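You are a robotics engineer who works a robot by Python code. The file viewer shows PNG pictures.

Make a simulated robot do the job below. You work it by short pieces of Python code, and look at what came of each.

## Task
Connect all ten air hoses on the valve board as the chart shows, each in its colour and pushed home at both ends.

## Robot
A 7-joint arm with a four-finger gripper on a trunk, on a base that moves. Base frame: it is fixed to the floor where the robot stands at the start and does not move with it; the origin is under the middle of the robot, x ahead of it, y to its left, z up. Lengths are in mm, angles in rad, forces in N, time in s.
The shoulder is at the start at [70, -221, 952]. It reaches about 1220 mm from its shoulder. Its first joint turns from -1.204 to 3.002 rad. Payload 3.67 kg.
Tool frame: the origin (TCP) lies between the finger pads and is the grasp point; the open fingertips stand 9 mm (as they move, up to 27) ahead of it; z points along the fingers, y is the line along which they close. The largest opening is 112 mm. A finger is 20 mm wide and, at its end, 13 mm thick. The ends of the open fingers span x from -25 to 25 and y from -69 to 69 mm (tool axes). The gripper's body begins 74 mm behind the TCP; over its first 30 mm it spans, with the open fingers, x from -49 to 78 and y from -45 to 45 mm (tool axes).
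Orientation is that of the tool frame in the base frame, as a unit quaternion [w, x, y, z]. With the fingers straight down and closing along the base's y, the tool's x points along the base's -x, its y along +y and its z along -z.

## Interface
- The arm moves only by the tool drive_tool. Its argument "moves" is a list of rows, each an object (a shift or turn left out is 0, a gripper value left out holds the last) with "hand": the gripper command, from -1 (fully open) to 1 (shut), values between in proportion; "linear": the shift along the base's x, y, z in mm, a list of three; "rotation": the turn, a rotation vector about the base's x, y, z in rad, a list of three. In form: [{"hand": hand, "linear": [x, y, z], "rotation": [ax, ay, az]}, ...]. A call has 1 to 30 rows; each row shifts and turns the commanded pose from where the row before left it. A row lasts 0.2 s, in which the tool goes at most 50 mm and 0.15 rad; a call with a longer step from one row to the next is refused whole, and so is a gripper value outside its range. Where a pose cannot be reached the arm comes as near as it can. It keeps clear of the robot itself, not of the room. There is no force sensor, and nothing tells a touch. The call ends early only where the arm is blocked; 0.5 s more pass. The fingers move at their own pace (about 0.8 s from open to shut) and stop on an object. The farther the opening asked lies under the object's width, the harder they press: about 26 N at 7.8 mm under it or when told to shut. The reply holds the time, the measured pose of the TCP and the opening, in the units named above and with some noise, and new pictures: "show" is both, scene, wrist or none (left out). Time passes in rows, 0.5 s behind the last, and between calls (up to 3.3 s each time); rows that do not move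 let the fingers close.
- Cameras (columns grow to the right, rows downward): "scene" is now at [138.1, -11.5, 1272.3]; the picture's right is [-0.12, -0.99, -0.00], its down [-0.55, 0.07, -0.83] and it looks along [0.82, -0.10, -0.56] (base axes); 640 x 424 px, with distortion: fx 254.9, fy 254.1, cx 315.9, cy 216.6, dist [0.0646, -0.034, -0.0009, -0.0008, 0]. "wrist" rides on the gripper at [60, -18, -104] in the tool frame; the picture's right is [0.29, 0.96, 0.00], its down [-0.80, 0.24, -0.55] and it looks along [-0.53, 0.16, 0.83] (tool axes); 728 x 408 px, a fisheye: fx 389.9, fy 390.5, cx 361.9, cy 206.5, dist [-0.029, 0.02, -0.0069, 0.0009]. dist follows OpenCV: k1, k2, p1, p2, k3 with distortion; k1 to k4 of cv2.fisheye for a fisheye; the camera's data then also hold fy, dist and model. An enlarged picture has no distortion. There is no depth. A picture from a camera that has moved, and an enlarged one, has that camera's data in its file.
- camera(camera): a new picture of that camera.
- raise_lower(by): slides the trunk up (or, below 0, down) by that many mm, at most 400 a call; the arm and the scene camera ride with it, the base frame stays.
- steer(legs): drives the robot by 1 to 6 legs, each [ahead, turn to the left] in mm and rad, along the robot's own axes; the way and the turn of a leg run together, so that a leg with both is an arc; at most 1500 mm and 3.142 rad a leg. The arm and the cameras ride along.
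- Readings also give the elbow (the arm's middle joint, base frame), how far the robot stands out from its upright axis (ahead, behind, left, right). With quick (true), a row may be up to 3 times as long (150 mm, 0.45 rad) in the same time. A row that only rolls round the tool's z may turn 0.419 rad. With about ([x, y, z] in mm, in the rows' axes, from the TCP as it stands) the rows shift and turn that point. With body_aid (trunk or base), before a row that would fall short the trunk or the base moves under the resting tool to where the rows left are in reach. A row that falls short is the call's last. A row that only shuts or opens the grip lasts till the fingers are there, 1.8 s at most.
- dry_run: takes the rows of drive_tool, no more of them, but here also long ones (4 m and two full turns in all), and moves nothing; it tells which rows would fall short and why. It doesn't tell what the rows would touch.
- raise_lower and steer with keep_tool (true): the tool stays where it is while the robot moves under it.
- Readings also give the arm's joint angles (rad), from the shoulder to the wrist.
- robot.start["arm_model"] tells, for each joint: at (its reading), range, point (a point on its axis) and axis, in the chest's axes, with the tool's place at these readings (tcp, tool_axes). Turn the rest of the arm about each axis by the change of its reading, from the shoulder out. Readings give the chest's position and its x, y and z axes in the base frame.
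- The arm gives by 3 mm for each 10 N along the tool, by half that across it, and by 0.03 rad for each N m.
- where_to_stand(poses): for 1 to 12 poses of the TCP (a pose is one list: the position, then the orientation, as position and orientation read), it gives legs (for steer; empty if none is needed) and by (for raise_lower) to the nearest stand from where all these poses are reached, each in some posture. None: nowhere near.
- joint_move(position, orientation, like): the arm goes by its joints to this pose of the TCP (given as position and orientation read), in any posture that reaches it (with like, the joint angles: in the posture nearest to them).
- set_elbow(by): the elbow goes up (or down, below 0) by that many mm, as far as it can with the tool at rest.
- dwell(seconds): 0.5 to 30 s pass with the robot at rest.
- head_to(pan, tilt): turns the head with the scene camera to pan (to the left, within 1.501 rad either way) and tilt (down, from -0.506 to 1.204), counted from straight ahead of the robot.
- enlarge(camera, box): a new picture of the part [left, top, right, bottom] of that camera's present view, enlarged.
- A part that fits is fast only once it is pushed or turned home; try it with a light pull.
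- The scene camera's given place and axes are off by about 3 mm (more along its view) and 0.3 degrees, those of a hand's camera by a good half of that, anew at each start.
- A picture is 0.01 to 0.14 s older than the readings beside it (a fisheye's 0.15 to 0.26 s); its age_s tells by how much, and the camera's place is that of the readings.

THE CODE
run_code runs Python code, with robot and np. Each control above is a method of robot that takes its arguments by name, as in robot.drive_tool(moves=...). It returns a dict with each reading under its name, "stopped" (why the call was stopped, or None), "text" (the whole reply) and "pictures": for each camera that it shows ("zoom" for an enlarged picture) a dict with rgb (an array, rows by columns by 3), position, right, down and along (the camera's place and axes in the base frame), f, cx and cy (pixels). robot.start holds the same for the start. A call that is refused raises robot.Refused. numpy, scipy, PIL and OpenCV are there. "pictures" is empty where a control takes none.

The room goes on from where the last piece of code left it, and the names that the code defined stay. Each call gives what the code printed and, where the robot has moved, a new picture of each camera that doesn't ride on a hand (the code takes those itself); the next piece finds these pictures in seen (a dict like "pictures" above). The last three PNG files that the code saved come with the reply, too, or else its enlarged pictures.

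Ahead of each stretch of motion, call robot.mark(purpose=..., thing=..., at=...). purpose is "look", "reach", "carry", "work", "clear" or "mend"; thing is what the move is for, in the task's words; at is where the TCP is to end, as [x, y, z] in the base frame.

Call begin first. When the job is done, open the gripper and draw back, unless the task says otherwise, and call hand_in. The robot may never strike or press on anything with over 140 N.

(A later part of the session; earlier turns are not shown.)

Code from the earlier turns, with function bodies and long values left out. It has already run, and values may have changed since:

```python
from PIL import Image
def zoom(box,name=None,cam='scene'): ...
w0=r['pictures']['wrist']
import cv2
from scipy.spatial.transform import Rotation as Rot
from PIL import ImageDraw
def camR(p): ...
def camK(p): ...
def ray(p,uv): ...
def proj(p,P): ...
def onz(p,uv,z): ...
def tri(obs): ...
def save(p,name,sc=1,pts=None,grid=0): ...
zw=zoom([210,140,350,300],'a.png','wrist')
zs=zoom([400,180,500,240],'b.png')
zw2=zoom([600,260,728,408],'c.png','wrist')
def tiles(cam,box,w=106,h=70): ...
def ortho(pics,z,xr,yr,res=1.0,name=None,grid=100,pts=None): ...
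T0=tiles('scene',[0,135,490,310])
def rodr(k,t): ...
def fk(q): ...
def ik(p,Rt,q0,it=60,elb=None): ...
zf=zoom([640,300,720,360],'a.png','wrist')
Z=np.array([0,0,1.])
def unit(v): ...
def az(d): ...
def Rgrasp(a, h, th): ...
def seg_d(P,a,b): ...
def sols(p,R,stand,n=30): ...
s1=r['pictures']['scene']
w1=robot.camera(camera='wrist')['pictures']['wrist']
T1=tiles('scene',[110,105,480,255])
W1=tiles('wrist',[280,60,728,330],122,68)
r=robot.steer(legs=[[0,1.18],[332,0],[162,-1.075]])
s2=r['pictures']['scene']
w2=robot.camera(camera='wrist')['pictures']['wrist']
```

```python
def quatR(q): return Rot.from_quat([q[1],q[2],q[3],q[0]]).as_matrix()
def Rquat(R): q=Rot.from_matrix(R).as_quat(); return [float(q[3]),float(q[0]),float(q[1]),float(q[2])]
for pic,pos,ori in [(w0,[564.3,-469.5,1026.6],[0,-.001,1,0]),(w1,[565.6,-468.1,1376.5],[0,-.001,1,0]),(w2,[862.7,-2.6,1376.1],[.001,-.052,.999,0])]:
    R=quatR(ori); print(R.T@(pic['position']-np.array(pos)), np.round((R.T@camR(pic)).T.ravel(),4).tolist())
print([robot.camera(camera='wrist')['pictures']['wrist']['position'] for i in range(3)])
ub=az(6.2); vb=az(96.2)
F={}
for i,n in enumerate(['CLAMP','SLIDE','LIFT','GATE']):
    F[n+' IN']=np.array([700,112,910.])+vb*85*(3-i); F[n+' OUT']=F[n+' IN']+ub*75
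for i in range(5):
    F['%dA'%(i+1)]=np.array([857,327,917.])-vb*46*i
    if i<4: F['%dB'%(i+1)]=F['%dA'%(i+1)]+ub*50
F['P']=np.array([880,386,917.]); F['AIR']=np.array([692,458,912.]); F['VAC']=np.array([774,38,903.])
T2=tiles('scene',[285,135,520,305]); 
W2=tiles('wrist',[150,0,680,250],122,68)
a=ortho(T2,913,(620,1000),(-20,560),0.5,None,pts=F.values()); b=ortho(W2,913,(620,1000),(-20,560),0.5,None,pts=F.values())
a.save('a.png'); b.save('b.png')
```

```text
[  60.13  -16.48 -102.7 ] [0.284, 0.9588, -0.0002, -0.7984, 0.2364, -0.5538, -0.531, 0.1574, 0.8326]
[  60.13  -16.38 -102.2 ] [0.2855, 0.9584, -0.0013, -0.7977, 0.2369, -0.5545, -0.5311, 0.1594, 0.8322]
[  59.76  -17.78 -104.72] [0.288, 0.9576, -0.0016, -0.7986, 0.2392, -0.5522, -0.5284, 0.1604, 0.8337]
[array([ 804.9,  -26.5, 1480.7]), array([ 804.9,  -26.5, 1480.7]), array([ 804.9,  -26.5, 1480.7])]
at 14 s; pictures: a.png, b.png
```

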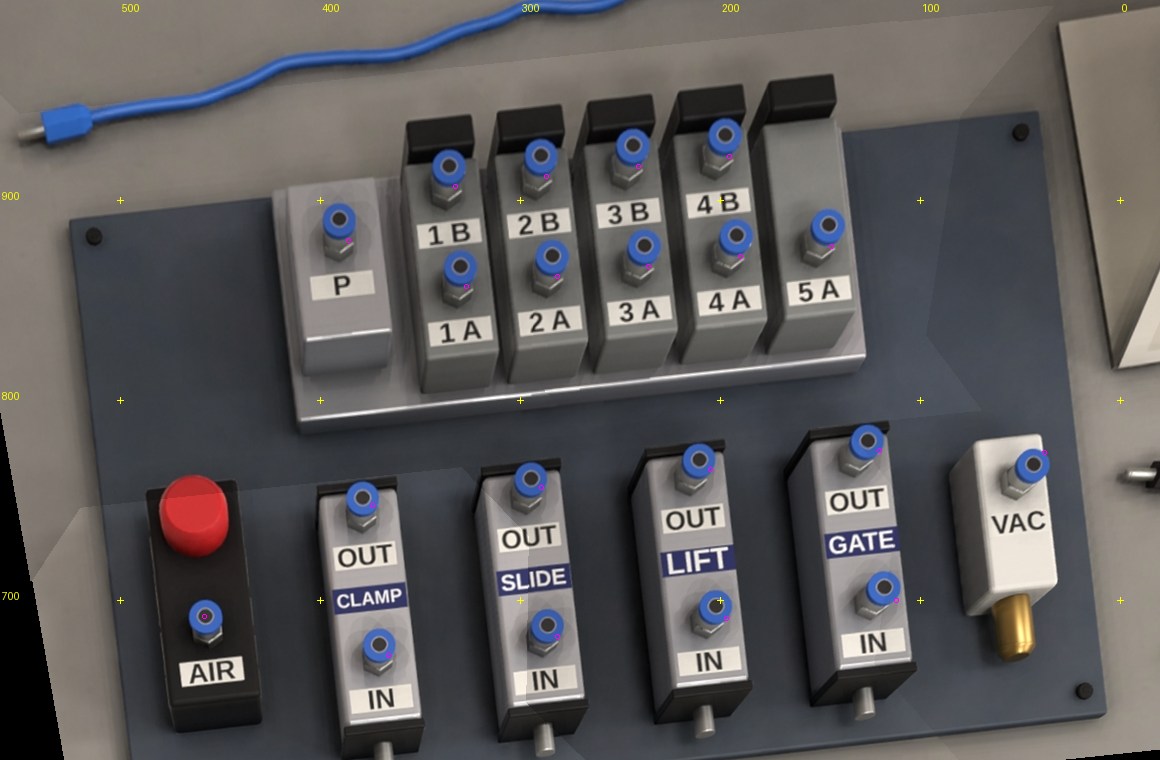

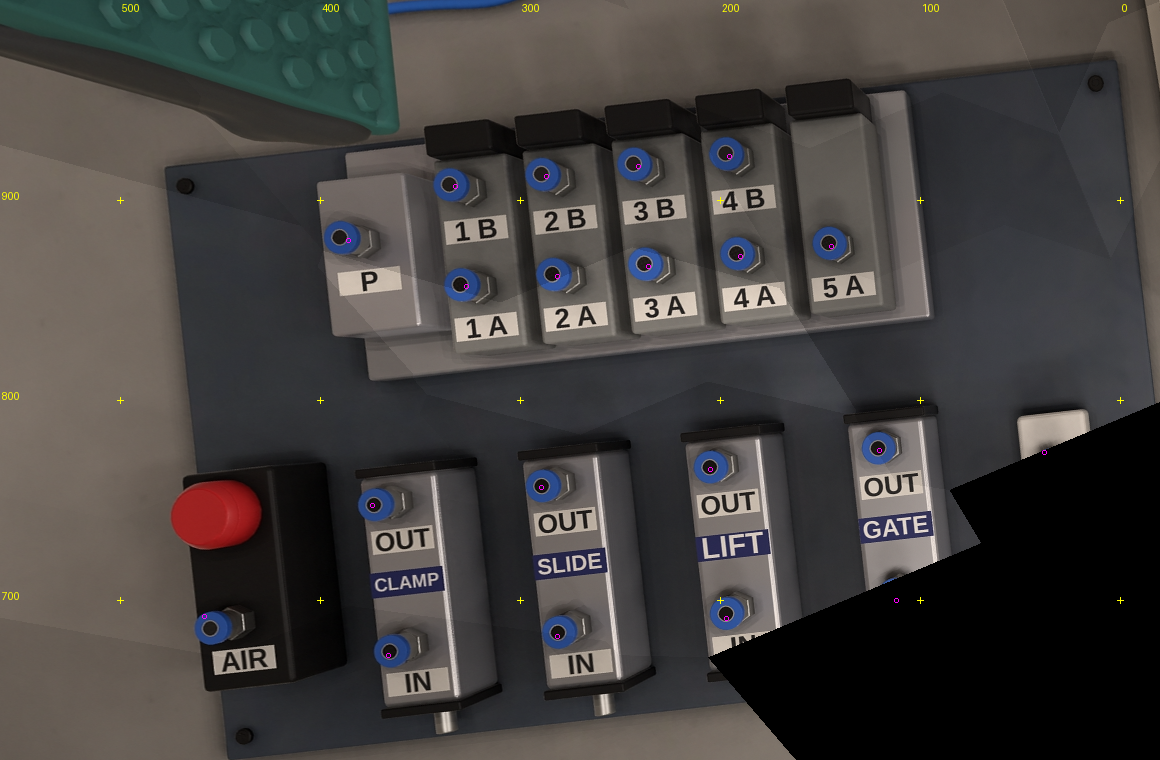

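```python
from scipy import ndimage as ndi
from scipy.optimize import least_squares
def patch(p,C,half=14,res=0.1):
    g=np.arange(-half,half,res); X,Y=np.meshgrid(C[0]-g,C[1]-g,indexing='ij')
    uv=proj(p,np.c_[X.ravel(),Y.ravel(),np.full(X.size,C[2])])
    im=cv2.remap(p['rgb'],uv[:,0].reshape(X.shape).astype(np.float32),uv[:,1].reshape(X.shape).astype(np.float32),cv2.INTER_CUBIC)
    return im,X,Y
def blueness(im):
    f=im.astype(float); return (f[...,2]-f[...,0])/(f.sum(-1)+20)
def find_hole(p,C,half=20):
    im,X,Y=patch(p,C,half,0.1); b=ndi.gaussian_filter(blueness(im),1.0); m=b>0.13
    holes=ndi.binary_fill_holes(m)&~m; lab,n=ndi.label(holes); best=None
    for i in range(1,n+1):
        k=lab==i; A=k.sum()*0.01
        if 35<A<85:
            c=np.array([X[k].mean(),Y[k].mean(),C[2]]); rr=np.hypot(X[k]-c[0],Y[k]-c[1]).max()
            if rr<np.sqrt(A/np.pi)*1.25 and(best is None or np.linalg.norm(c-C)<np.linalg.norm(best[0]-C)): best=(c,2*np.sqrt(A/np.pi))
    return best
def bestpic(pics,C):
    def sc(p):
        u=proj(p,C);H,W=p['rgb'].shape[:2]; return min(u[0],W-u[0],u[1],H-u[1])
    p=max(pics,key=sc); return p if sc(p)>12 else None
views={'s0':('s',0,T0),'s1':('s',0,T1),'s2':('s',1,T2),'w0':('w',0,[zw2,zf]),'w1':('w',0,W1),'w2':('w',1,W2)}
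OBS=[]
for vn,(c,st,pics) in views.items():
    ds=[]
    for n,C in F.items():
        p=bestpic(pics,C)
        if p is None: continue
        h=find_hole(p,C)
        if h is not None:
            d=camR(p).T@unit(h[0]-p['position']); OBS.append((vn,n,d)); ds.append((n,np.round(h[0]-C,1)[:2].tolist(),round(h[1],1)))
    print(vn,len(ds),ds[:20])
```

```text
s0 10 [('CLAMP IN', [13.0, 7.6], np.float64(8.3)), ('CLAMP OUT', [12.7, 8.0], np.float64(8.2)), ('SLIDE IN', [13.3, 6.7], np.float64(8.3)), ('SLIDE OUT', [13.1, 7.0], np.float64(8.2)), ('LIFT IN', [13.5, 5.6], np.float64(8.3)), ('LIFT OUT', [13.4, 6.1], np.float64(8.1)), ('GATE IN', [13.7, 4.8], np.float64(8.2)), ('GATE OUT', [13.6, 5.3], np.float64(8.1)), ('AIR', [9.2, 5.7], np.float64(8.4)), ('VAC', [7.1, 0.0], np.float64(8.2))]
s1 20 [('CLAMP IN', [9.0, 5.7], np.float64(8.1)), ('CLAMP OUT', [8.6, 6.1], np.float64(8.0)), ('SLIDE IN', [9.3, 5.3], np.float64(8.1)), ('SLIDE OUT', [9.0, 5.8], np.float64(8.0)), ('LIFT IN', [10.0, 5.2], np.float64(8.1)), ('LIFT OUT', [9.2, 5.5], np.float64(7.9)), ('GATE IN', [10.2, 4.9], np.float64(8.1)), ('GATE OUT', [9.4, 5.2], np.float64(8.0)), ('1A', [10.3, 5.2], np.float64(7.8)), ('1B', [10.5, 5.4], np.float64(7.8)), ('2A', [10.4, 4.9], np.float64(7.9)), ('2B', [10.7, 5.1], np.float64(7.8)), ('3A', [10.4, 4.6], np.float64(7.9)), ('3B', [10.7, 4.8], np.float64(7.8)), ('4A', [10.6, 4.4], np.float64(7.8)), ('4B', [10.9, 4.5], np.float64(7.8)), ('5A', [10.7, 4.2], np.float64(7.8)), ('P', [10.9, 6.5], np.float64(7.8)), ('AIR', [4.0, 2.1], np.float64(8.0)), ('VAC', [2.2, 0.5], np.float64(8.0))]
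s2 20 [('CLAMP IN', [6.9, 4.8], np.float64(8.4)), ('CLAMP OUT', [6.0, 5.1], np.float64(8.3)), ('SLIDE IN', [7.5, 4.7], np.float64(8.4)), ('SLIDE OUT', [6.5, 5.0], np.float64(8.3)), ('LIFT IN', [7.8, 4.7], np.float64(8.3)), ('LIFT OUT', [6.8, 5.0], np.float64(8.3)), ('GATE IN', [8.1, 4.6], np.float64(8.3)), ('GATE OUT', [7.1, 4.9], np.float64(8.2)), ('1A', [7.2, 3.5], np.float64(8.3)), ('1B', [7.4, 3.7], np.float64(8.2)), ('2A', [7.5, 3.5], np.float64(8.2)), ('2B', [7.6, 3.7], np.float64(8.2)), ('3A', [7.6, 3.4], np.float64(8.2)), ('3B', [7.7, 3.7], np.float64(8.2)), ('4A', [7.8, 3.4], np.float64(8.2)), ('4B', [7.9, 3.6], np.float64(8.2)), ('5A', [8.0, 3.3], np.float64(8.2)), ('P', [7.7, 4.7], np.float64(8.2)), ('AIR', [0.6, -0.4], np.float64(8.4)), ('VAC', [-0.1, -0.1], np.float64(8.3))]
w0 6 [('SLIDE OUT', [-0.2, -6.2], np.float64(8.7)), ('LIFT IN', [1.6, -5.0], np.float64(8.4)), ('LIFT OUT', [-0.3, -5.9], np.float64(8.5)), ('GATE IN', [1.7, -4.4], np.float64(8.3)), ('GATE OUT', [-0.2, -5.2], np.float64(8.4)), ('VAC', [-6.8, -6.2], np.float64(8.3))]
w1 7 [('CLAMP IN', [1.2, 0.7], np.float64(8.0)), ('CLAMP OUT', [-0.2, 0.1], np.float64(7.9)), ('SLIDE IN', [1.5, 0.8], np.float64(8.1)), ('SLIDE OUT', [0.2, 0.7], np.float64(8.0)), ('LIFT IN', [1.8, 0.9], np.float64(8.3)), ('GATE IN', [2.1, 1.1], np.float64(8.3)), ('AIR', [-5.4, -2.1], np.float64(8.0))]
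w2 18 [('CLAMP IN', [1.3, 1.9], np.float64(8.3)), ('CLAMP OUT', [0.4, 1.8], np.float64(8.3)), ('SLIDE IN', [1.6, 1.9], np.float64(8.3)), ('SLIDE OUT', [0.7, 2.0], np.float64(8.3)), ('LIFT IN', [2.0, 1.9], np.float64(8.3)), ('LIFT OUT', [1.1, 2.0], np.float64(8.3)), ('GATE OUT', [1.4, 1.9], np.float64(8.3)), ('1A', [0.6, 0.6], np.float64(8.3)), ('1B', [0.6, 0.7], np.float64(8.3)), ('2A', [0.8, 0.7], np.float64(8.3)), ('2B', [0.8, 0.7], np.float64(8.3)), ('3A', [0.9, 0.7], np.float64(8.3)), ('3B', [1.0, 0.7], np.float64(8.3)), ('4A', [1.2, 0.7], np.float64(8.3)), ('4B', [1.1, 0.6], np.float64(8.3)), ('5A', [1.4, 0.6], np.float64(8.3)), ('P', [1.1, 1.5], np.float64(8.3)), ('AIR', [-6.2, -2.0], np.float64(8.4))]
at 14 s; pictures: none, as the robot has not moved
```

```python
VIEW={vn:dict(cam=c,st=st,pos=np.array(pics[0]['position'],float),R=camR(pics[0])) for vn,(c,st,pics) in views.items()}
names=list(F.keys()); F0={n:F[n].copy() for n in F}
grp=lambda n: 'cyl' if ' ' in n else ('valve' if n[0].isdigit() or n=='P' else n)
gs=['cyl','valve','AIR','VAC']
CUR=1
def bundle(verbose=True,spos=0.5,srot=0.0008):
    global F,MOUNT,VERR,ODO
    vs=list(VIEW); sts=sorted({v['st'] for v in VIEW.values()}-{CUR})
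    nF=len(names); vi=np.array([vs.index(o[0]) for o in OBS]); fi=np.array([names.index(o[1]) for o in OBS]); D=np.array([o[2] for o in OBS])
    def unpack(x):
        P=np.c_[x[:2*nF].reshape(nF,2),[x[2*nF+gs.index(grp(n))] for n in names]]; k=2*nF+4
        M={'w':x[k:k+6],'s':x[k+6:k+12]}; k+=12
        V={v:x[k+6*i:k+6*i+6] for i,v in enumerate(vs)}; k+=6*len(vs)
        O={s_:x[k+3*i:k+3*i+3] for i,s_ in enumerate(sts)}
        return P,M,V,O
    def res(x):
        P,M,V,O=unpack(x); cp=[];cR=[]
        for v in vs:
            w=VIEW[v]; m=M[w['cam']]; e=V[v]
            R=w['R']@Rot.from_rotvec((m[3:]+e[3:])/1000).as_matrix(); pos=w['pos']+w['R']@m[:3]+e[:3]
            if w['st']!=CUR:
                o=O[w['st']]; Ro=rodr(Z,o[2]/1000); c0=np.array([800,250,0.]); R=Ro@R; pos=Ro@(pos-c0)+c0+[o[0],o[1],0]
            cp.append(pos);cR.append(R)
        cp=np.array(cp);cR=np.array(cR)
        c=np.einsum('nij,ni->nj',cR[vi],P[fi]-cp[vi]); dist=np.linalg.norm(c,axis=1)[:,None]
        r=[((c-D*dist)/(0.08+dist*1e-4)).ravel()]
        r+=[M['w'][:3]/[1.7,1.7,2.5],M['w'][3:]/3,M['s'][:3]/[3,3,5],M['s'][3:]/5]
        for v in vs: r+=[V[v][:3]/spos,V[v][3:]/(srot*1000)]
        for s_ in sts: r+=[O[s_]/[3,3,3]]
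        return np.concatenate(r)
    x0=np.r_[np.array([F[n][:2] for n in names]).ravel(),[np.mean([F[n][2] for n in names if grp(n)==g]) for g in gs],np.zeros(12+6*len(vs)+3*len(sts))]
    so=least_squares(res,x0,method='lm'); P,MOUNT,VERR,ODO=unpack(so.x); F={n:P[i] for i,n in enumerate(names)}
    sd=np.sqrt(np.diag(np.linalg.inv(so.jac.T@so.jac)))
    if verbose:
        print('obs rms',np.sqrt(np.mean(so.fun[:3*len(OBS)]**2)*1.5),'cost',so.cost); print('mount',MOUNT,'odo',ODO); print('sd F',sd[:2],sd[2*nF:2*nF+4],'sd mount',sd[2*nF+4:2*nF+16])
        for v in vs[-8:]: print(v,VERR[v])
bundle()
def show_layout():
    global ub,vb
    vb=unit(F['CLAMP IN']-F['GATE IN']+F['CLAMP OUT']-F['GATE OUT']); ub=np.cross(vb,Z); print('yaw',np.degrees(np.arctan2(ub[1],ub[0])))
    for n in names: d=F[n]-F['GATE IN']; print(n,F[n],round(d@ub,2),round(d@vb,2))
show_layout()
```

```text
obs rms 0.3172224974186068 cost 12.184373004039358
mount {'w': array([-0.56,  1.34, -1.75, -3.78, -0.51, -1.47]), 's': array([ 0.27,  2.88, -3.15, -0.78,  2.16, -1.09])} odo {0: array([-0.94, -0.97,  0.18])}
sd F [1.64 1.67] [1.82 1.81 1.83 1.82] sd mount [1.49 1.39 1.74 1.1  1.33 1.59 1.77 1.57 2.06 1.29 1.51 1.45]
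s0 [-0.28 -0.08 -0.13 -0.25  0.   -0.37]
s1 [-0.03  0.17  0.12 -0.02  0.09  0.15]
s2 [ 0.25 -0.04 -0.11  0.26 -0.04  0.19]
w0 [ 0.28  0.19  0.24 -0.21 -0.02 -0.1 ]
w1 [ 0.   -0.31 -0.03 -0.06 -0.17  0.3 ]
w2 [-0.22  0.07 -0.1   0.01  0.15 -0.31]
yaw 6.485860605533752
CLAMP IN [675.4  367.82 910.54] 0.02 255.62
CLAMP OUT [749.12 376.14 910.54] 74.21 255.55
SLIDE IN [685.06 283.16 910.54] 0.05 170.41
SLIDE OUT [758.84 291.55 910.54] 74.31 170.42
LIFT IN [694.68 198.51 910.54] 0.05 85.21
LIFT OUT [768.44 206.86 910.54] 74.28 85.18
GATE IN [704.26 113.83 910.54] 0.0 0.0
GATE OUT [778.02 122.14 910.54] 74.23 -0.08
1A [859.65 328.06 918.45] 178.6 195.3
1B [909.44 333.67 918.45] 228.7 195.26
2A [864.9  282.34 918.45] 178.65 149.28
2B [914.7  287.94 918.45] 228.76 149.22
3A [870.04 236.53 918.45] 178.58 103.18
3B [919.87 242.12 918.45] 228.72 103.11
4A [875.28 190.72 918.45] 178.61 57.07
4B [925.08 196.26 918.45] 228.72 56.95
5A [880.51 144.85 918.45] 178.63 10.9
P [883.06 388.19 918.45] 208.65 252.41
AIR [687.77 454.94 914.51] 22.15 340.78
VAC [769.63  35.34 904.5 ] 56.09 -85.38
at 14 s; pictures: none, as the robot has not moved
```

```python
def corr(p,cam,e=None):
    m=MOUNT[cam[0]]; R=camR(p); q=dict(p); e=np.zeros(6) if e is None else e
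    q['position']=np.array(p['position'],float)+R@m[:3]+e[:3]; R2=R@Rot.from_rotvec((m[3:]+e[3:])/1000).as_matrix()
    q['right'],q['down'],q['along']=R2.T; return q
# nominal wrist camera in the tool frame
Rc_t=camR({'right':[0.2858,0.9583,-0.001],'down':[-0.7982,0.2375,-0.5535],'along':[-0.5302,0.159,0.8328]}); pc_t=np.array([60.0,-17.2,-103.3])
def intool(p):
    q=dict(p); q['position']=pc_t.copy(); q['right'],q['down'],q['along']=Rc_t.T; return corr(q,'w')
def onplane(p,uv,P0,n):
    o,d=ray(p,uv); return o+d*((np.array(P0)-o)@n)/(d@n)
def planeview(pics,O,ex,ey,xr,yr,res,name=None,grid=10,lab=True):
    xs=np.arange(xr[0],xr[1],res); ys=np.arange(yr[0],yr[1],res); X,Y=np.meshgrid(xs,ys)
    P=np.array(O)+X.reshape(-1,1)*np.array(ex)+Y.reshape(-1,1)*np.array(ey)
    out=np.zeros((X.size,3),np.uint8); best=np.full(X.size,-1e9)
    for p in pics:
        uv=proj(p,P); H,W=p['rgb'].shape[:2]
        sc=np.minimum(np.minimum(uv[:,0],W-1-uv[:,0]),np.minimum(uv[:,1],H-1-uv[:,1])); m=(sc>0)&(sc>best)
        im=cv2.remap(p['rgb'],uv[:,0].reshape(X.shape).astype(np.float32),uv[:,1].reshape(X.shape).astype(np.float32),cv2.INTER_CUBIC).reshape(-1,3)
        out[m]=im[m]; best[m]=sc[m]
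    im=Image.fromarray(out.reshape(X.shape+(3,))); d=ImageDraw.Draw(im)
    if grid:
        for x in np.arange(np.ceil(xr[0]/grid)*grid,xr[1],grid):
            c_=(x-xr[0])/res; d.text((c_+2,2),'%g'%x,fill=(255,255,0))
            for y in np.arange(np.ceil(yr[0]/grid)*grid,yr[1],grid):
                r_=(y-yr[0])/res; d.line([c_-3,r_,c_+3,r_],fill=(255,255,0)); d.line([c_,r_-3,c_,r_+3],fill=(255,255,0))
        for y in np.arange(np.ceil(yr[0]/grid)*grid,yr[1],grid): d.text((2,(y-yr[0])/res-10),'%g'%y,fill=(255,255,0))
    if name: im.save(name)
    return im
def hcat(ims,name=None):
    im=Image.new('RGB',(sum(i.width for i in ims),max(i.height for i in ims))); x=0
    for i in ims: im.paste(i,(x,0)); x+=i.width
    if name: im.save(name)
    return im
fa=zoom([460,140,670,360],None,'wrist'); fb=zoom([40,40,240,260],None,'wrist')
hcat([planeview([intool(fa)],[0,55.95,0],[1,0,0],[0,0,1],(-40,40),(-60,25),0.125),planeview([intool(fb)],[0,-55.95,0],[1,0,0],[0,0,1],(-40,40),(-60,25),0.125)],'a.png')
zp=corr(zoom([365,145,425,179],None,'wrist'),'w',VERR['w2']); save(zp,'b.png')
zq=corr(zoom([385,172,425,198],None,'scene'),'s',VERR['s2']); save(zq,'c.png')
```

```text
at 14 s; pictures: a.png, b.png, c.png
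```

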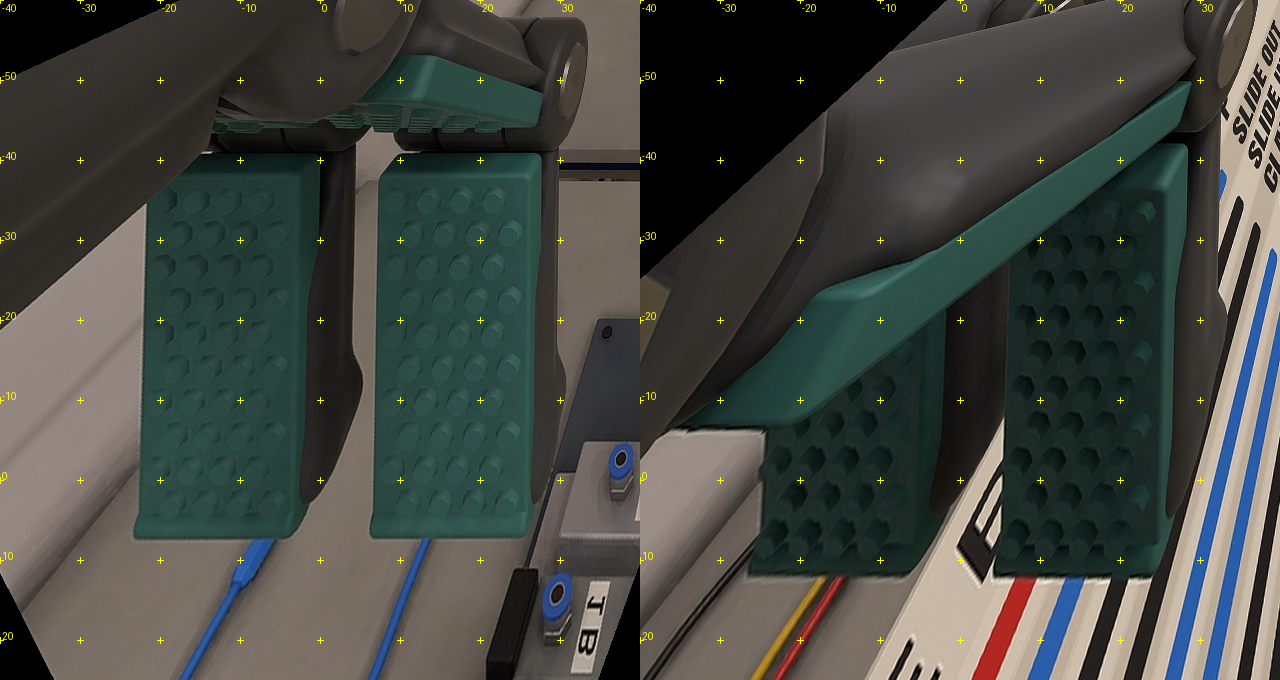

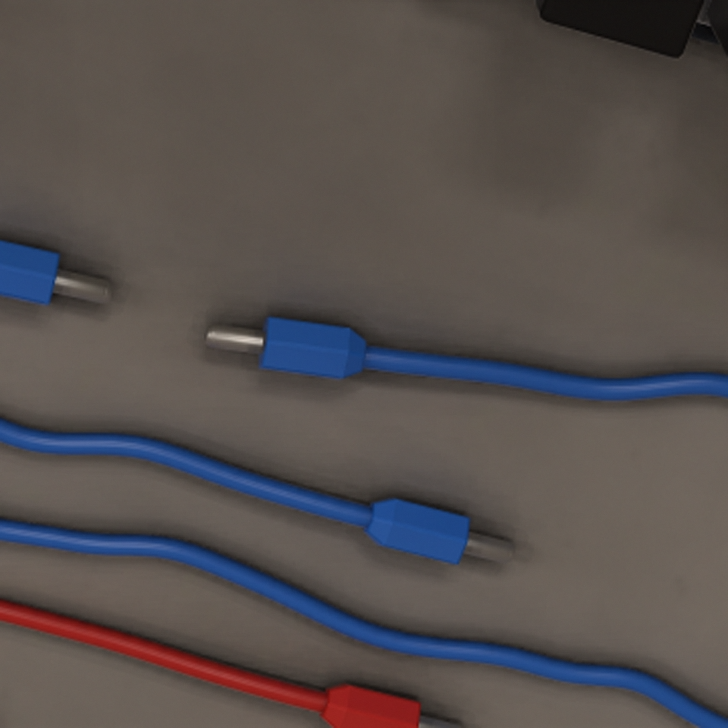

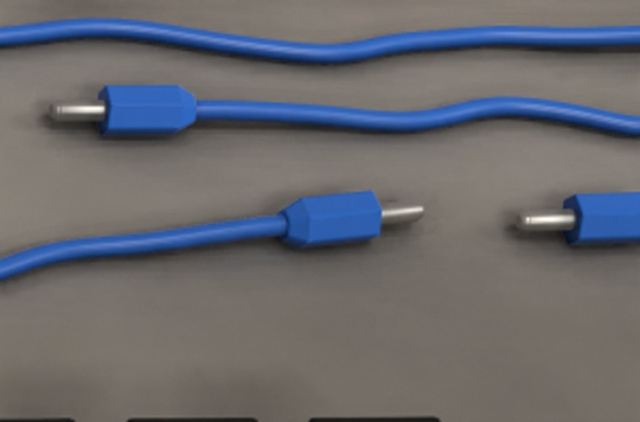

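```python
a,_=tri([(zp,(206,337)),(zq,(425,211))]); b,_2=tri([(zp,(366,357)),(zq,(284,224))]); print(a,_,b,_2,np.linalg.norm(a-b))
a2,_=tri([(zp,(514,551)),(zq,(48,113))]); b2,_2=tri([(zp,(370,516)),(zq,(197,110))]); print(a2,_,b2,_2,np.linalg.norm(a2-b2))
print(tri([(zp,(111,291)),(zq,(517,221))]))
ax=unit(a-b); 
zw_c=corr(zw,'w',VERR['w0']); zs_c=corr(zs,'s',VERR['s0'])
t1,_=tri([(zw_c,(205,437)),(zs_c,(381,186))]); t2,_2=tri([(zw_c,(399,463)),(zs_c,(303,197))]); print(t1,_,t2,_2, tri([(zw_c,(116,123)),(zs_c,(516,273))]))
ax1=unit((t1-t2)*[1,1,0])
i1=planeview([zw_c],t1,-ax1,np.cross(ax1,Z),(-8,52),(-14,14),0.05,grid=5)
i2=planeview([zp],a,-unit(ax*[1,1,0]),np.cross(unit(ax*[1,1,0]),Z),(-8,52),(-14,14),0.05,grid=5)
i1.save('a.png'); i2.save('b.png')
```

```text
[1087.32  112.49  855.81] [0.98, 0.98] [1076.75  152.9   856.51] [0.49, 0.49] 41.779497469113544
[1115.81  216.25  853.61] [0.02, 0.02] [1118.88  174.2   856.95] [0.49, 0.49] 42.29755910070077
(array([1086.27,   85.98,  854.56]), [0.06, 0.06])
[ 749.48 -532.52  854.4 ] [0.2, 0.2] [ 745.3  -491.34  853.87] [0.02, 0.02] (array([ 683.64, -558.89,  846.84]), [0.72, 0.72])
at 14 s; pictures: a.png, b.png
```

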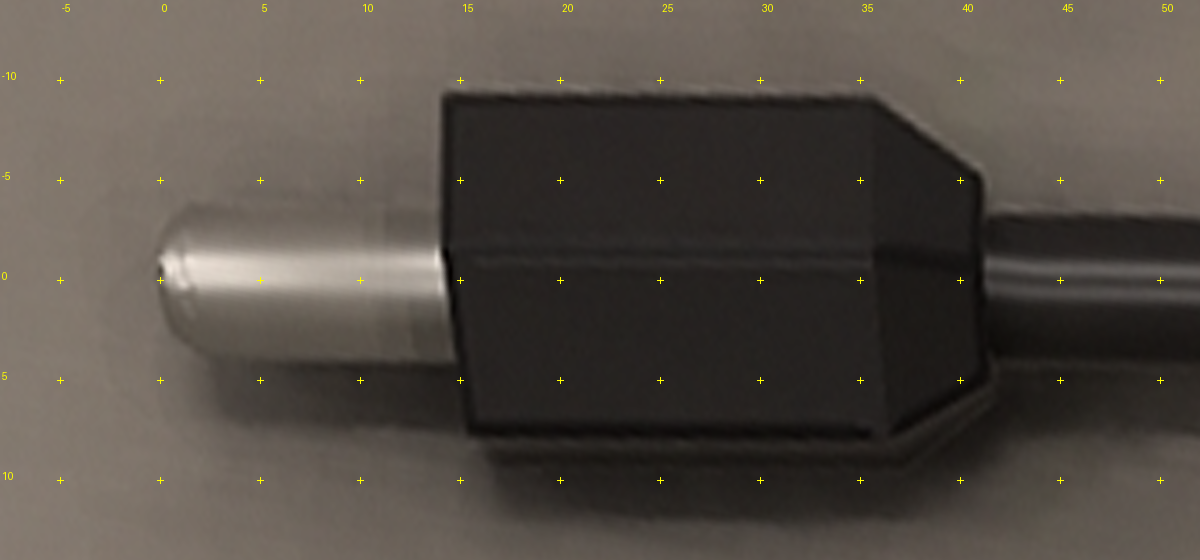

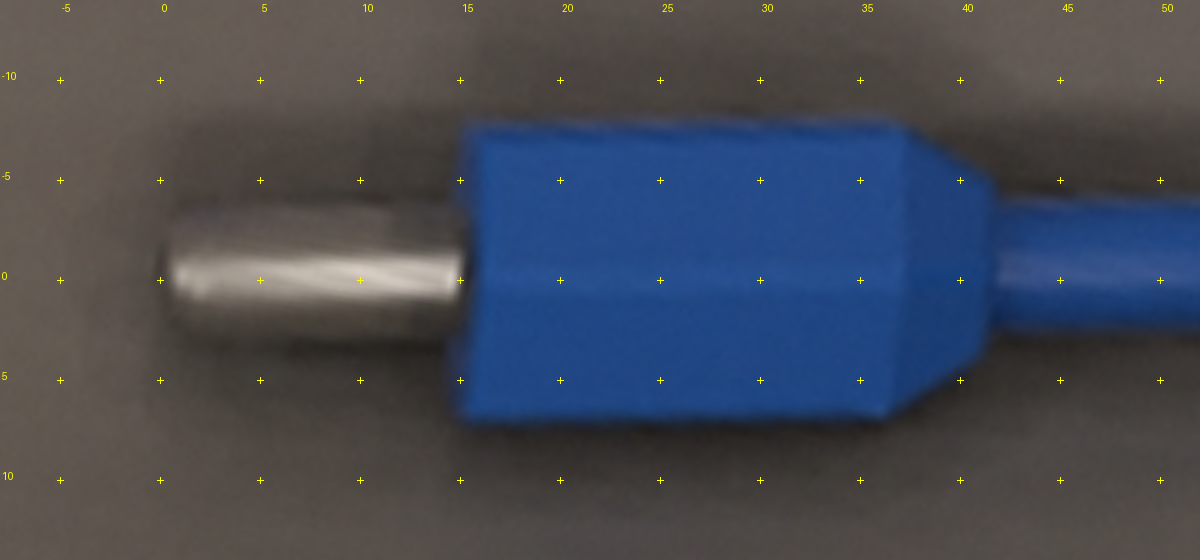

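```python
from scipy.interpolate import PchipInterpolator
from scipy.spatial.transform import Slerp
class St: pass
S=St(); S.p=np.array(r['position'],float); S.R=quatR(r['orientation']); S.hand=-1.0; S.last=r; S.log=[]
pc_t=np.array([60.0,-17.6,-103.6])
def gap2hand(g): return float(np.clip(1-g/56.0,-1,1))
def toolpose(p):
    R=camR(p)@Rc_t.T; return np.array(p['position'])-R@pc_t,R
def plan(wps,v=42,w=0.13,acc=14,blend=0.35,p0=None,R0_=None,h0=None):
    # wps: list of (pos,R or None,hand or None); returns rows along a rounded path
    P=[S.p if p0 is None else p0];Rs=[S.R if R0_ is None else R0_];H=[S.hand if h0 is None else h0]
    for x in wps:
        P.append(np.array(x[0],float)); Rs.append(Rs[-1] if len(x)<2 or x[1] is None else x[1]); H.append(H[-1] if len(x)<3 or x[2] is None else x[2])
    P=np.array(P); rot=Rot.from_matrix(np.array(Rs)); k=v/w
    L=np.maximum(np.maximum(np.linalg.norm(np.diff(P,axis=0),axis=1),(rot[1:]*rot[:-1].inv()).magnitude()*k),1e-3); t=np.r_[0,np.cumsum(L)]
    sl=Slerp(t,rot)
    def at(u):
        u=np.clip(u,0,t[-1]); lin=lambda x:np.array([np.interp(x,t,P[:,j]) for j in range(3)])
        for i in range(1,len(t)-1):
            b=blend*min(L[i-1],L[i])
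            if abs(u-t[i])<b:
                f=(u-t[i]+b)/(2*b); A,B,C=lin(t[i]-b),P[i],lin(t[i]+b)
                ra=(sl(t[i]-b)*rot[i].inv()).as_rotvec(); rc=(sl(t[i]+b)*rot[i].inv()).as_rotvec()
                return (1-f)**2*A+2*f*(1-f)*B+f*f*C,(Rot.from_rotvec((1-f)**2*ra+f*f*rc)*rot[i]).as_matrix()
        return lin(u),sl(u).as_matrix()
    n=1
    while True:
        sp=np.minimum(v,acc*np.minimum(np.arange(1,n+1),np.arange(n,0,-1)))
        if sp.sum()>=t[-1]: break
        n+=1
    us=np.cumsum(sp)/sp.sum()*t[-1]; rows=[];pp,RR=P[0],Rs[0];poses=[]
    for u in us:
        p,R=at(u); rows.append({'hand':float(np.interp(u,t,H)),'linear':[float(x) for x in p-pp],'rotation':[float(x) for x in Rot.from_matrix(R@RR.T).as_rotvec()]}); pp,RR=p,R; poses.append((p,R))
    return rows,poses
def run(rows,quiet=False,**kw):
    for i in range(0,len(rows),30):
        ch=rows[i:i+30]; r=robot.drive_tool(moves=ch,**kw); S.last=r
        for m in ch:
            S.p=S.p+np.array(m.get('linear',[0,0,0])); S.R=Rot.from_rotvec(m.get('rotation',[0,0,0])).as_matrix()@S.R; S.hand=m.get('hand',S.hand)
        if r['stopped']:
            print('STOPPED',r['text']); S.p=np.array(r['position'],float); S.R=quatR(r['orientation']); raise RuntimeError('stopped')
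    e=np.array(r['position'])-S.p; er=Rot.from_matrix(quatR(r['orientation'])@S.R.T).as_rotvec()
    if not quiet: print('t',r['time'],'pos',r['position'],'err',e,er*1000,'gap',r['finger_gap'],'q',np.array(r['joint angles']),'elbow',r['elbow'],'chest z',r['chest position'][2])
    return r
def dry(rows):
    return robot.dry_run(moves=rows[:30])['text']
def go(wps,check=True,**kw):
    rows,_=plan(wps,**kw)
    if check:
        t=dry(rows)
        if 'every row is in reach' not in t: print(t); raise RuntimeError('dry')
    return run(rows)
ZT=847.5; ZTIP=26.5; TH=55
def pickpose(face,a,s=13.5,th=TH,clear=1.0):
    a=unit(np.array(a)*[1,1,0]); R=Rgrasp(a,Z,th); c1=np.array([face[0],face[1],ZT+clear])-a*s
    return c1-R@np.array([-25,0,ZTIP]),R
aH=unit((a-b)*[1,1,0]); faceH=a-aH*15
pp,Rp=pickpose(faceH,aH); print(pp,Rp)
Rm=Slerp([0,1],Rot.from_matrix([S.R,Rp]))(0.6).as_matrix()
rows,poses=plan([([1010,190,1130],Rm,0.2),(pp+[0,0,60],Rp,gap2hand(32))]); print(len(rows),dry(rows))
```

```text
[1078.24  147.19  884.18] [[ 0.15 -0.97  0.21]
 [-0.55 -0.25 -0.79]
 [ 0.82  0.   -0.57]]
17 every row is in reach
at 14 s; pictures: scene
```

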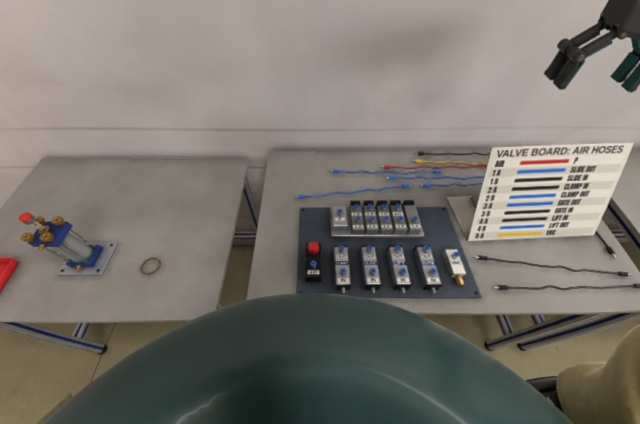

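```python
def wpic():
    p=robot.camera(camera='wrist')['pictures']['wrist']; return p
def spic():
    p=robot.camera(camera='scene')['pictures']['scene']; return p
def zoom_at(cam,base,P,half_px=None,half_mm=20):
    pc=corr(base,cam); u=proj(pc,P); d=np.linalg.norm(np.array(P)-pc['position']); H,W=base['rgb'].shape[:2]
    h=half_px or max(half_mm/d*base['f'],20)
    box=[int(max(0,u[0]-h)),int(max(0,u[1]-h)),int(min(W,u[0]+h)),int(min(H,u[1]+h))]
    return robot.enlarge(camera=cam,box=box)['pictures']['zoom']
DONE=set()
def addview(vn,cam,base=None,only=None,tol=5,maxd=1200):
    base=base or (wpic() if cam=='wrist' else spic()); pc=corr(base,cam); H,W=base['rgb'].shape[:2]; got=[]; zs_=[]
    for n,C in F.items():
        if n in DONE or (only and n not in only): continue
        d=C-pc['position']
        if unit(d)@pc['along']<0.4 or unit(d)[2]>-0.33 or np.linalg.norm(d)>maxd: continue
        u=proj(pc,C)
        if not(8<u[0]<W-8 and 8<u[1]<H-8): continue
        z=bestpic([corr(q,cam) for q in zs_],C) if zs_ else None
        if z is not None:
            uu=proj(z,C); m=12/np.linalg.norm(d)*z['f']
            if not(m<uu[0]<z['rgb'].shape[1]-m and m<uu[1]<z['rgb'].shape[0]-m): z=None
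        if z is None: zs_.append(zoom_at(cam,base,C,half_px=max(55 if cam=='wrist' else 35,20/np.linalg.norm(d)*base['f']))); z=corr(zs_[-1],cam)
        h=find_hole(z,C,14)
        if h is not None and np.linalg.norm(h[0]-C)<tol and 7.6<h[1]<8.9:
            got.append((n,np.round(h[0]-C,1)[:2].tolist(),round(float(h[1]),1))); OBS.append((vn,n,camR(z).T@unit(h[0]-z['position'])))
    if got: VIEW[vn]=dict(cam=cam[0],st=CUR,pos=np.array(base['position'],float),R=camR(base))
    print(vn,got); return base
robot.mark(purpose='reach',thing='blue air hose',at=pp.tolist())
go([([1010,190,1130],Rm,0.2)])
w3=addview('w3','wrist'); save(w3,'a.png'); tp,tR=toolpose(w3); print(tp-S.p,Rot.from_matrix(tR@S.R.T).as_rotvec()*1000)
zH3=zoom_at('wrist',w3,faceH,half_mm=40); save(zH3,'b.png',pts=proj(corr(zH3,'w'),[a,b]))
```

```text
t 17.2 pos [1007.1, 191.5, 1130.4] err [-2.9  1.5  0.4] [-6.21  1.51  0.77] gap 44.2 q [ 2.42 -0.22 -0.09  1.77 -0.48 -0.9  -0.57] elbow [692.6, 338.6, 1660.4] chest z 1300.7
w3 [('CLAMP IN', [-1.5, -2.3], 8.3), ('CLAMP OUT', [-1.4, -2.2], 8.3), ('SLIDE IN', [-1.4, -2.2], 8.3), ('SLIDE OUT', [-1.5, -2.1], 8.3), ('LIFT IN', [-1.3, -2.2], 8.5), ('LIFT OUT', [-1.3, -2.0], 8.4), ('GATE OUT', [-1.2, -1.9], 8.6), ('5A', [-1.5, -1.7], 8.7), ('AIR', [-1.7, -2.3], 8.3), ('VAC', [-1.1, -1.9], 8.5)]
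[-1.88  1.    0.76] [-4.15  2.19  2.88]
at 17 s; pictures: scene, a.png, b.png
```

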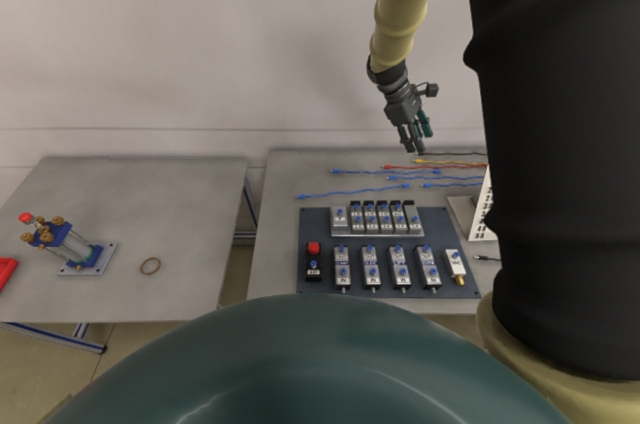

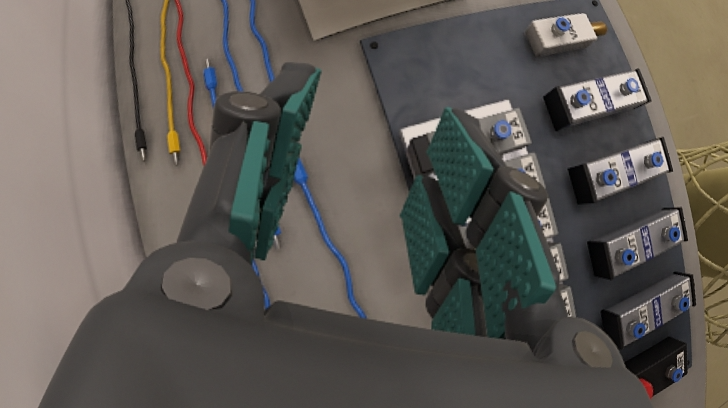

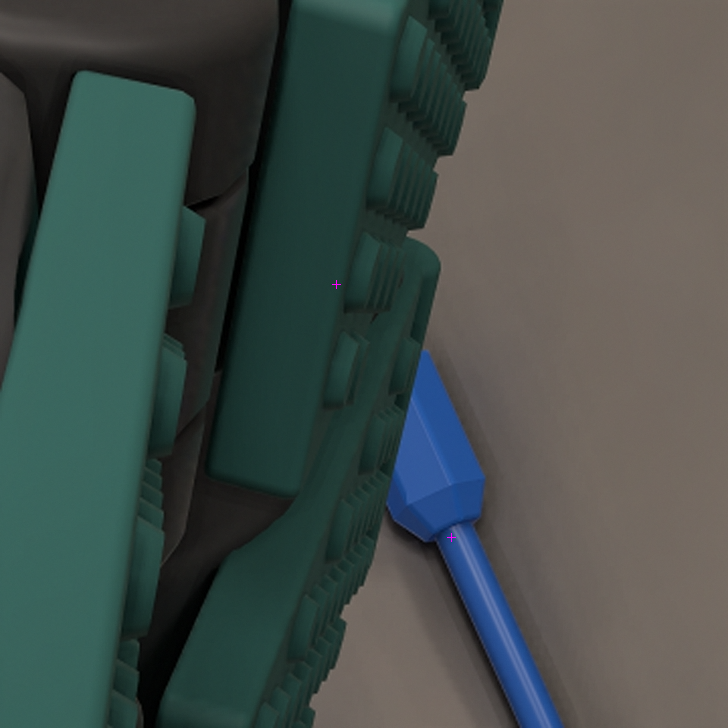

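```python
bundle(); print(F['GATE IN'],F['1A'])
go([(pp+[0,0,55],Rp,gap2hand(32))])
w4=addview('w4','wrist'); save(w4,'a.png'); tp,tR=toolpose(w4); print(tp-S.p,Rot.from_matrix(tR@S.R.T).as_rotvec()*1000)
zH4=zoom_at('wrist',w4,faceH,half_mm=40); save(zH4,'b.png',pts=proj(corr(zH4,'w'),[a,b]))
```

```text
obs rms 0.3235901641945468 cost 15.279645860158023
mount {'w': array([-2.03,  1.3 , -2.75, -3.67, -0.41, -1.06]), 's': array([ 1.99,  2.21, -3.71, -1.  ,  2.19, -1.02])} odo {0: array([-0.74, -0.96,  0.55])}
sd F [1.02 0.91] [1.56 1.55 1.57 1.56] sd mount [1.05 0.79 1.52 0.81 1.02 1.44 1.33 1.1  1.88 1.11 1.3  1.28]
s0 [-0.11 -0.06 -0.1  -0.07  0.05 -0.27]
s1 [-0.11  0.16  0.15 -0.06  0.01  0.23]
s2 [ 0.18 -0.12 -0.09  0.11 -0.01  0.02]
w0 [ 0.23  0.21  0.24 -0.19  0.02 -0.28]
w1 [-0.03 -0.33 -0.07  0.02 -0.23  0.17]
w2 [-0.23 -0.05 -0.22 -0.04  0.2  -0.73]
w3 [ 0.07  0.2   0.1  -0.05 -0.02  0.76]
[704.27 112.06 911.51] [859.55 326.25 919.41]
t 19.6 pos [1078.1, 149.7, 937.6] err [-0.14  2.51 -1.58] [-2.54  0.7   1.  ] gap 32.5 q [ 2.02 -0.21 -0.09  1.63 -1.22 -0.86 -0.52] elbow [804.4, 344.9, 1491.9] chest z 1301.1
w4 [('5A', [-0.8, 1.8], 8.8)]
[ 0.34  2.65 -1.14] [-1.76  4.38  2.17]
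at 20 s; pictures: scene, a.png, b.png
```

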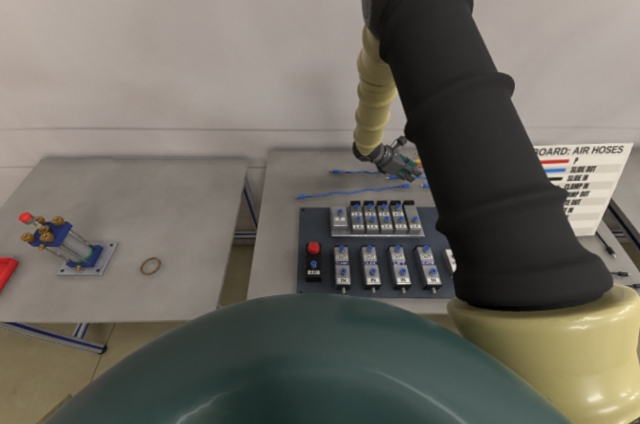

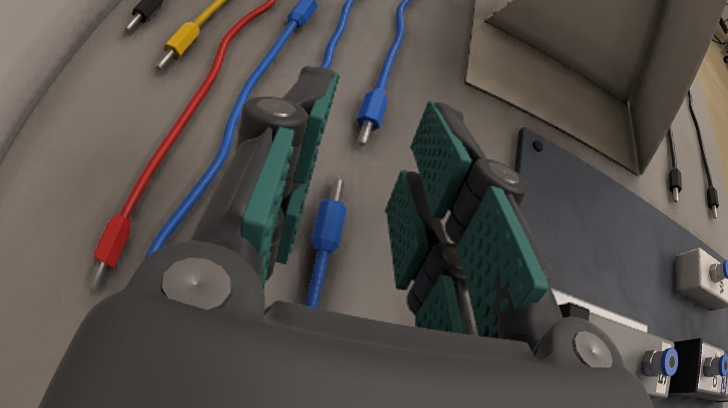

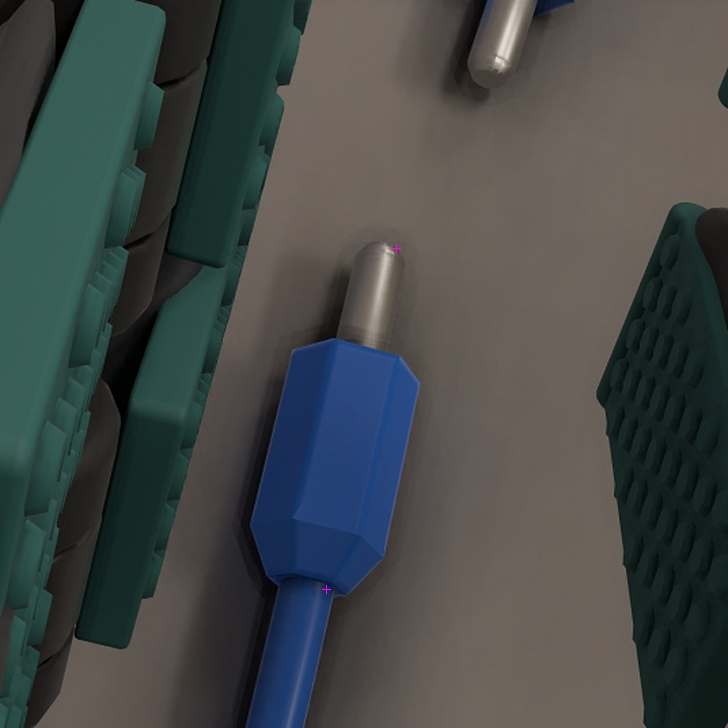

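```python
for i in range(4):
    r=robot.dwell(seconds=0.5); p=wpic(); tp,tR=toolpose(p); ps=spic()
    print(np.array(r['position'])-S.p,Rot.from_matrix(quatR(r['orientation'])@S.R.T).as_rotvec()*1000,'|',tp-S.p,Rot.from_matrix(tR@S.R.T).as_rotvec()*1000,'|',ps['position'],np.round(ps['along'],4).tolist())
w4b=wpic(); zH4b=zoom_at('wrist',w4b,faceH,half_mm=40)
fc=zoom([370,85,560,330],None,'wrist'); fd=zoom([220,55,360,295],None,'wrist')
save(fc,'a.png'); save(fd,'b.png'); save(zH4b,'c.png')
```

```text
[-1.34  1.31  0.82] [-2.54  0.7   1.  ] | [-0.61  2.2   0.13] [-1.24  3.1   2.4 ] | [ 373.   416.1 1593.6] [0.5796, 0.0617, -0.8126]
[-1.34  1.21  0.72] [-0.72  1.54 -0.97] | [-0.62  2.11  0.03] [-1.15  3.17  2.31] | [ 373.1  415.9 1593.6] [0.5796, 0.0618, -0.8126]
[-1.34  1.21  0.72] [-0.72  1.54 -0.97] | [-0.63  2.12 -0.08] [-1.13  3.24  2.32] | [ 373.1  416.  1593.6] [0.5796, 0.0618, -0.8126]
[-1.34  1.21  0.72] [-0.72  1.54 -0.97] | [-0.62  2.11  0.03] [-1.16  3.17  2.38] | [ 373.2  416.  1593.6] [0.5795, 0.0617, -0.8126]
at 22 s; pictures: scene, a.png, b.png, c.png
```

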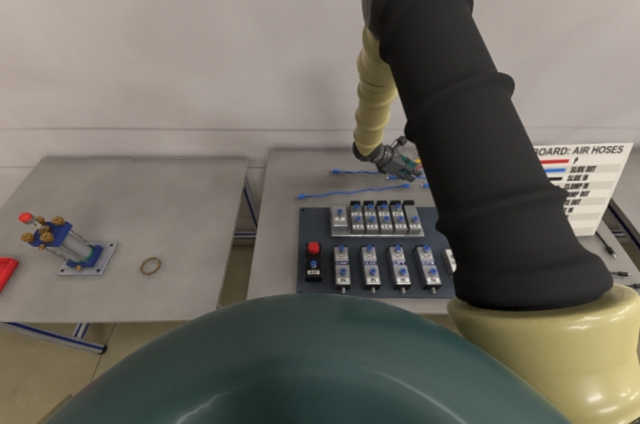

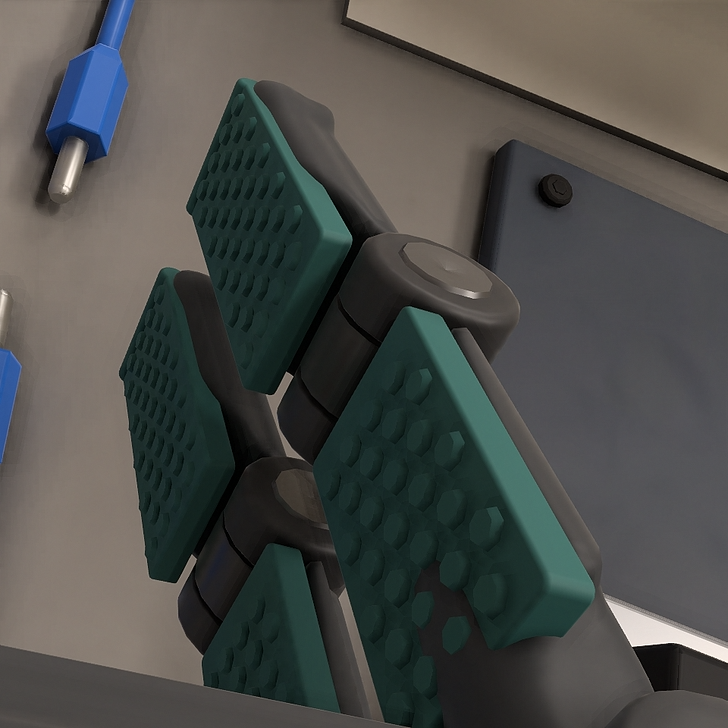

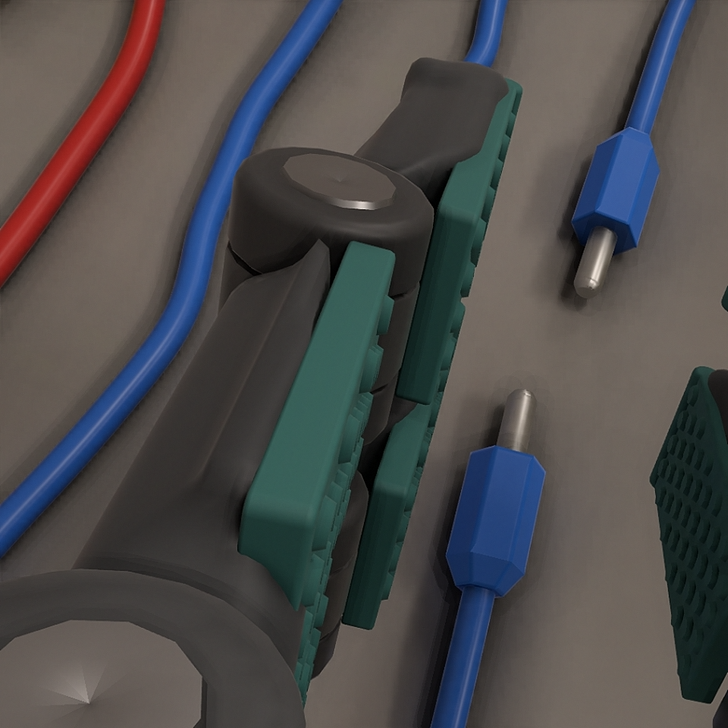

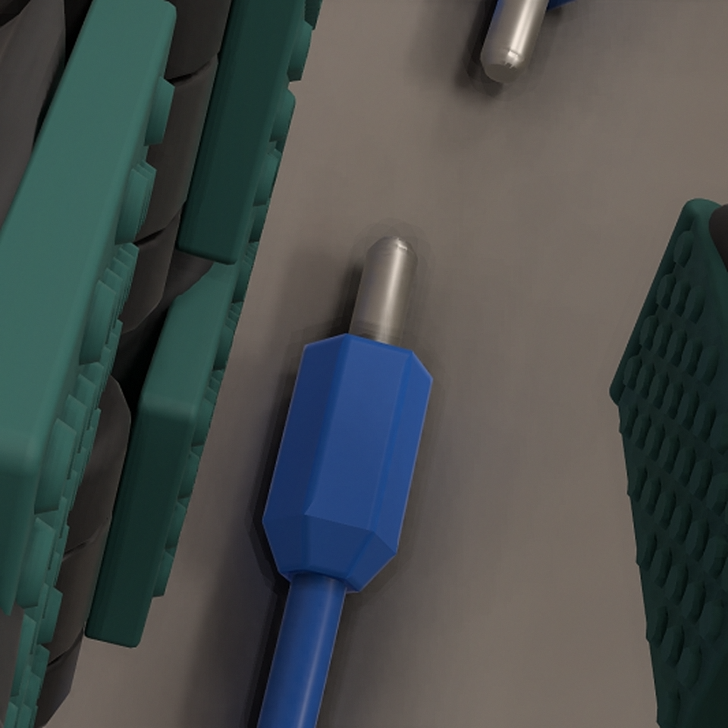

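```python
for nm,pic,y,uvs in [('+16',fc,16.25,[(239,79),(186,209),(162,269),(119,374)])]:
    print(nm,[onplane(intool(pic),uv,[0,y,0],np.array([0,1.,0])) for uv in uvs])
hcat([planeview([intool(fa)],[0,55.95,0],[1,0,0],[0,0,1],(-35,35),(-10,20),0.1,grid=5),planeview([intool(fb)],[0,-55.95,0],[1,0,0],[0,0,1],(-35,35),(-10,20),0.1,grid=5)],'a.png')
PL=dict(Rh=7.5,Lh=21.,Lc=5.,Rc=4.3,Lt=15.,rt=3.)
def plugverts(face,a,up,roll,pl=PL):
    a=unit(a); e1=unit(up-a*(up@a)); e2=np.cross(a,e1); an=roll+np.radians(30+60*np.arange(6)); ring=np.cos(an)[:,None]*e1+np.sin(an)[:,None]*e2
    return face+pl['Rh']*ring, face-a*pl['Lh']+pl['Rh']*ring, face-a*(pl['Lh']+pl['Lc'])+pl['Rc']*ring
zc4=corr(zH4b,'w')
cl=[(304,346),(346,333),(411,351),(433,378),(262,521),(312,516),(378,527),(398,552)]
def res(x):
    A,B,C=plugverts(x[:3],az(x[3])+Z*x[4],Z,x[5],dict(PL,Rh=x[6],Lh=21.))
    return np.r_[(proj(zc4,np.r_[A[[4,5,0,1]],B[[4,5,0,1]]])-np.array(cl)).ravel()]
so=least_squares(res,[*faceH,-75,0,0,7.5]); print(so.x,so.fun)
print('tip',proj(zc4,so.x[:3]+az(so.x[3])*15))
```

```text
+16 [array([24.59, 16.25, 27.3 ]), array([ 4.5 , 16.25, 27.54]), array([-5.77, 16.25, 27.41]), array([-26.07,  16.25,  27.74])]
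[1084.33  126.8   855.45  -74.78   -0.      0.03    7.57] [-1.17 -0.44  0.44  0.7   1.45 -0.47 -1.74 -0.01  2.82  0.04 -2.81 -2.6   0.16  2.57  0.84  0.2 ]
tip [391.14 244.69]
at 22 s; pictures: a.png
```

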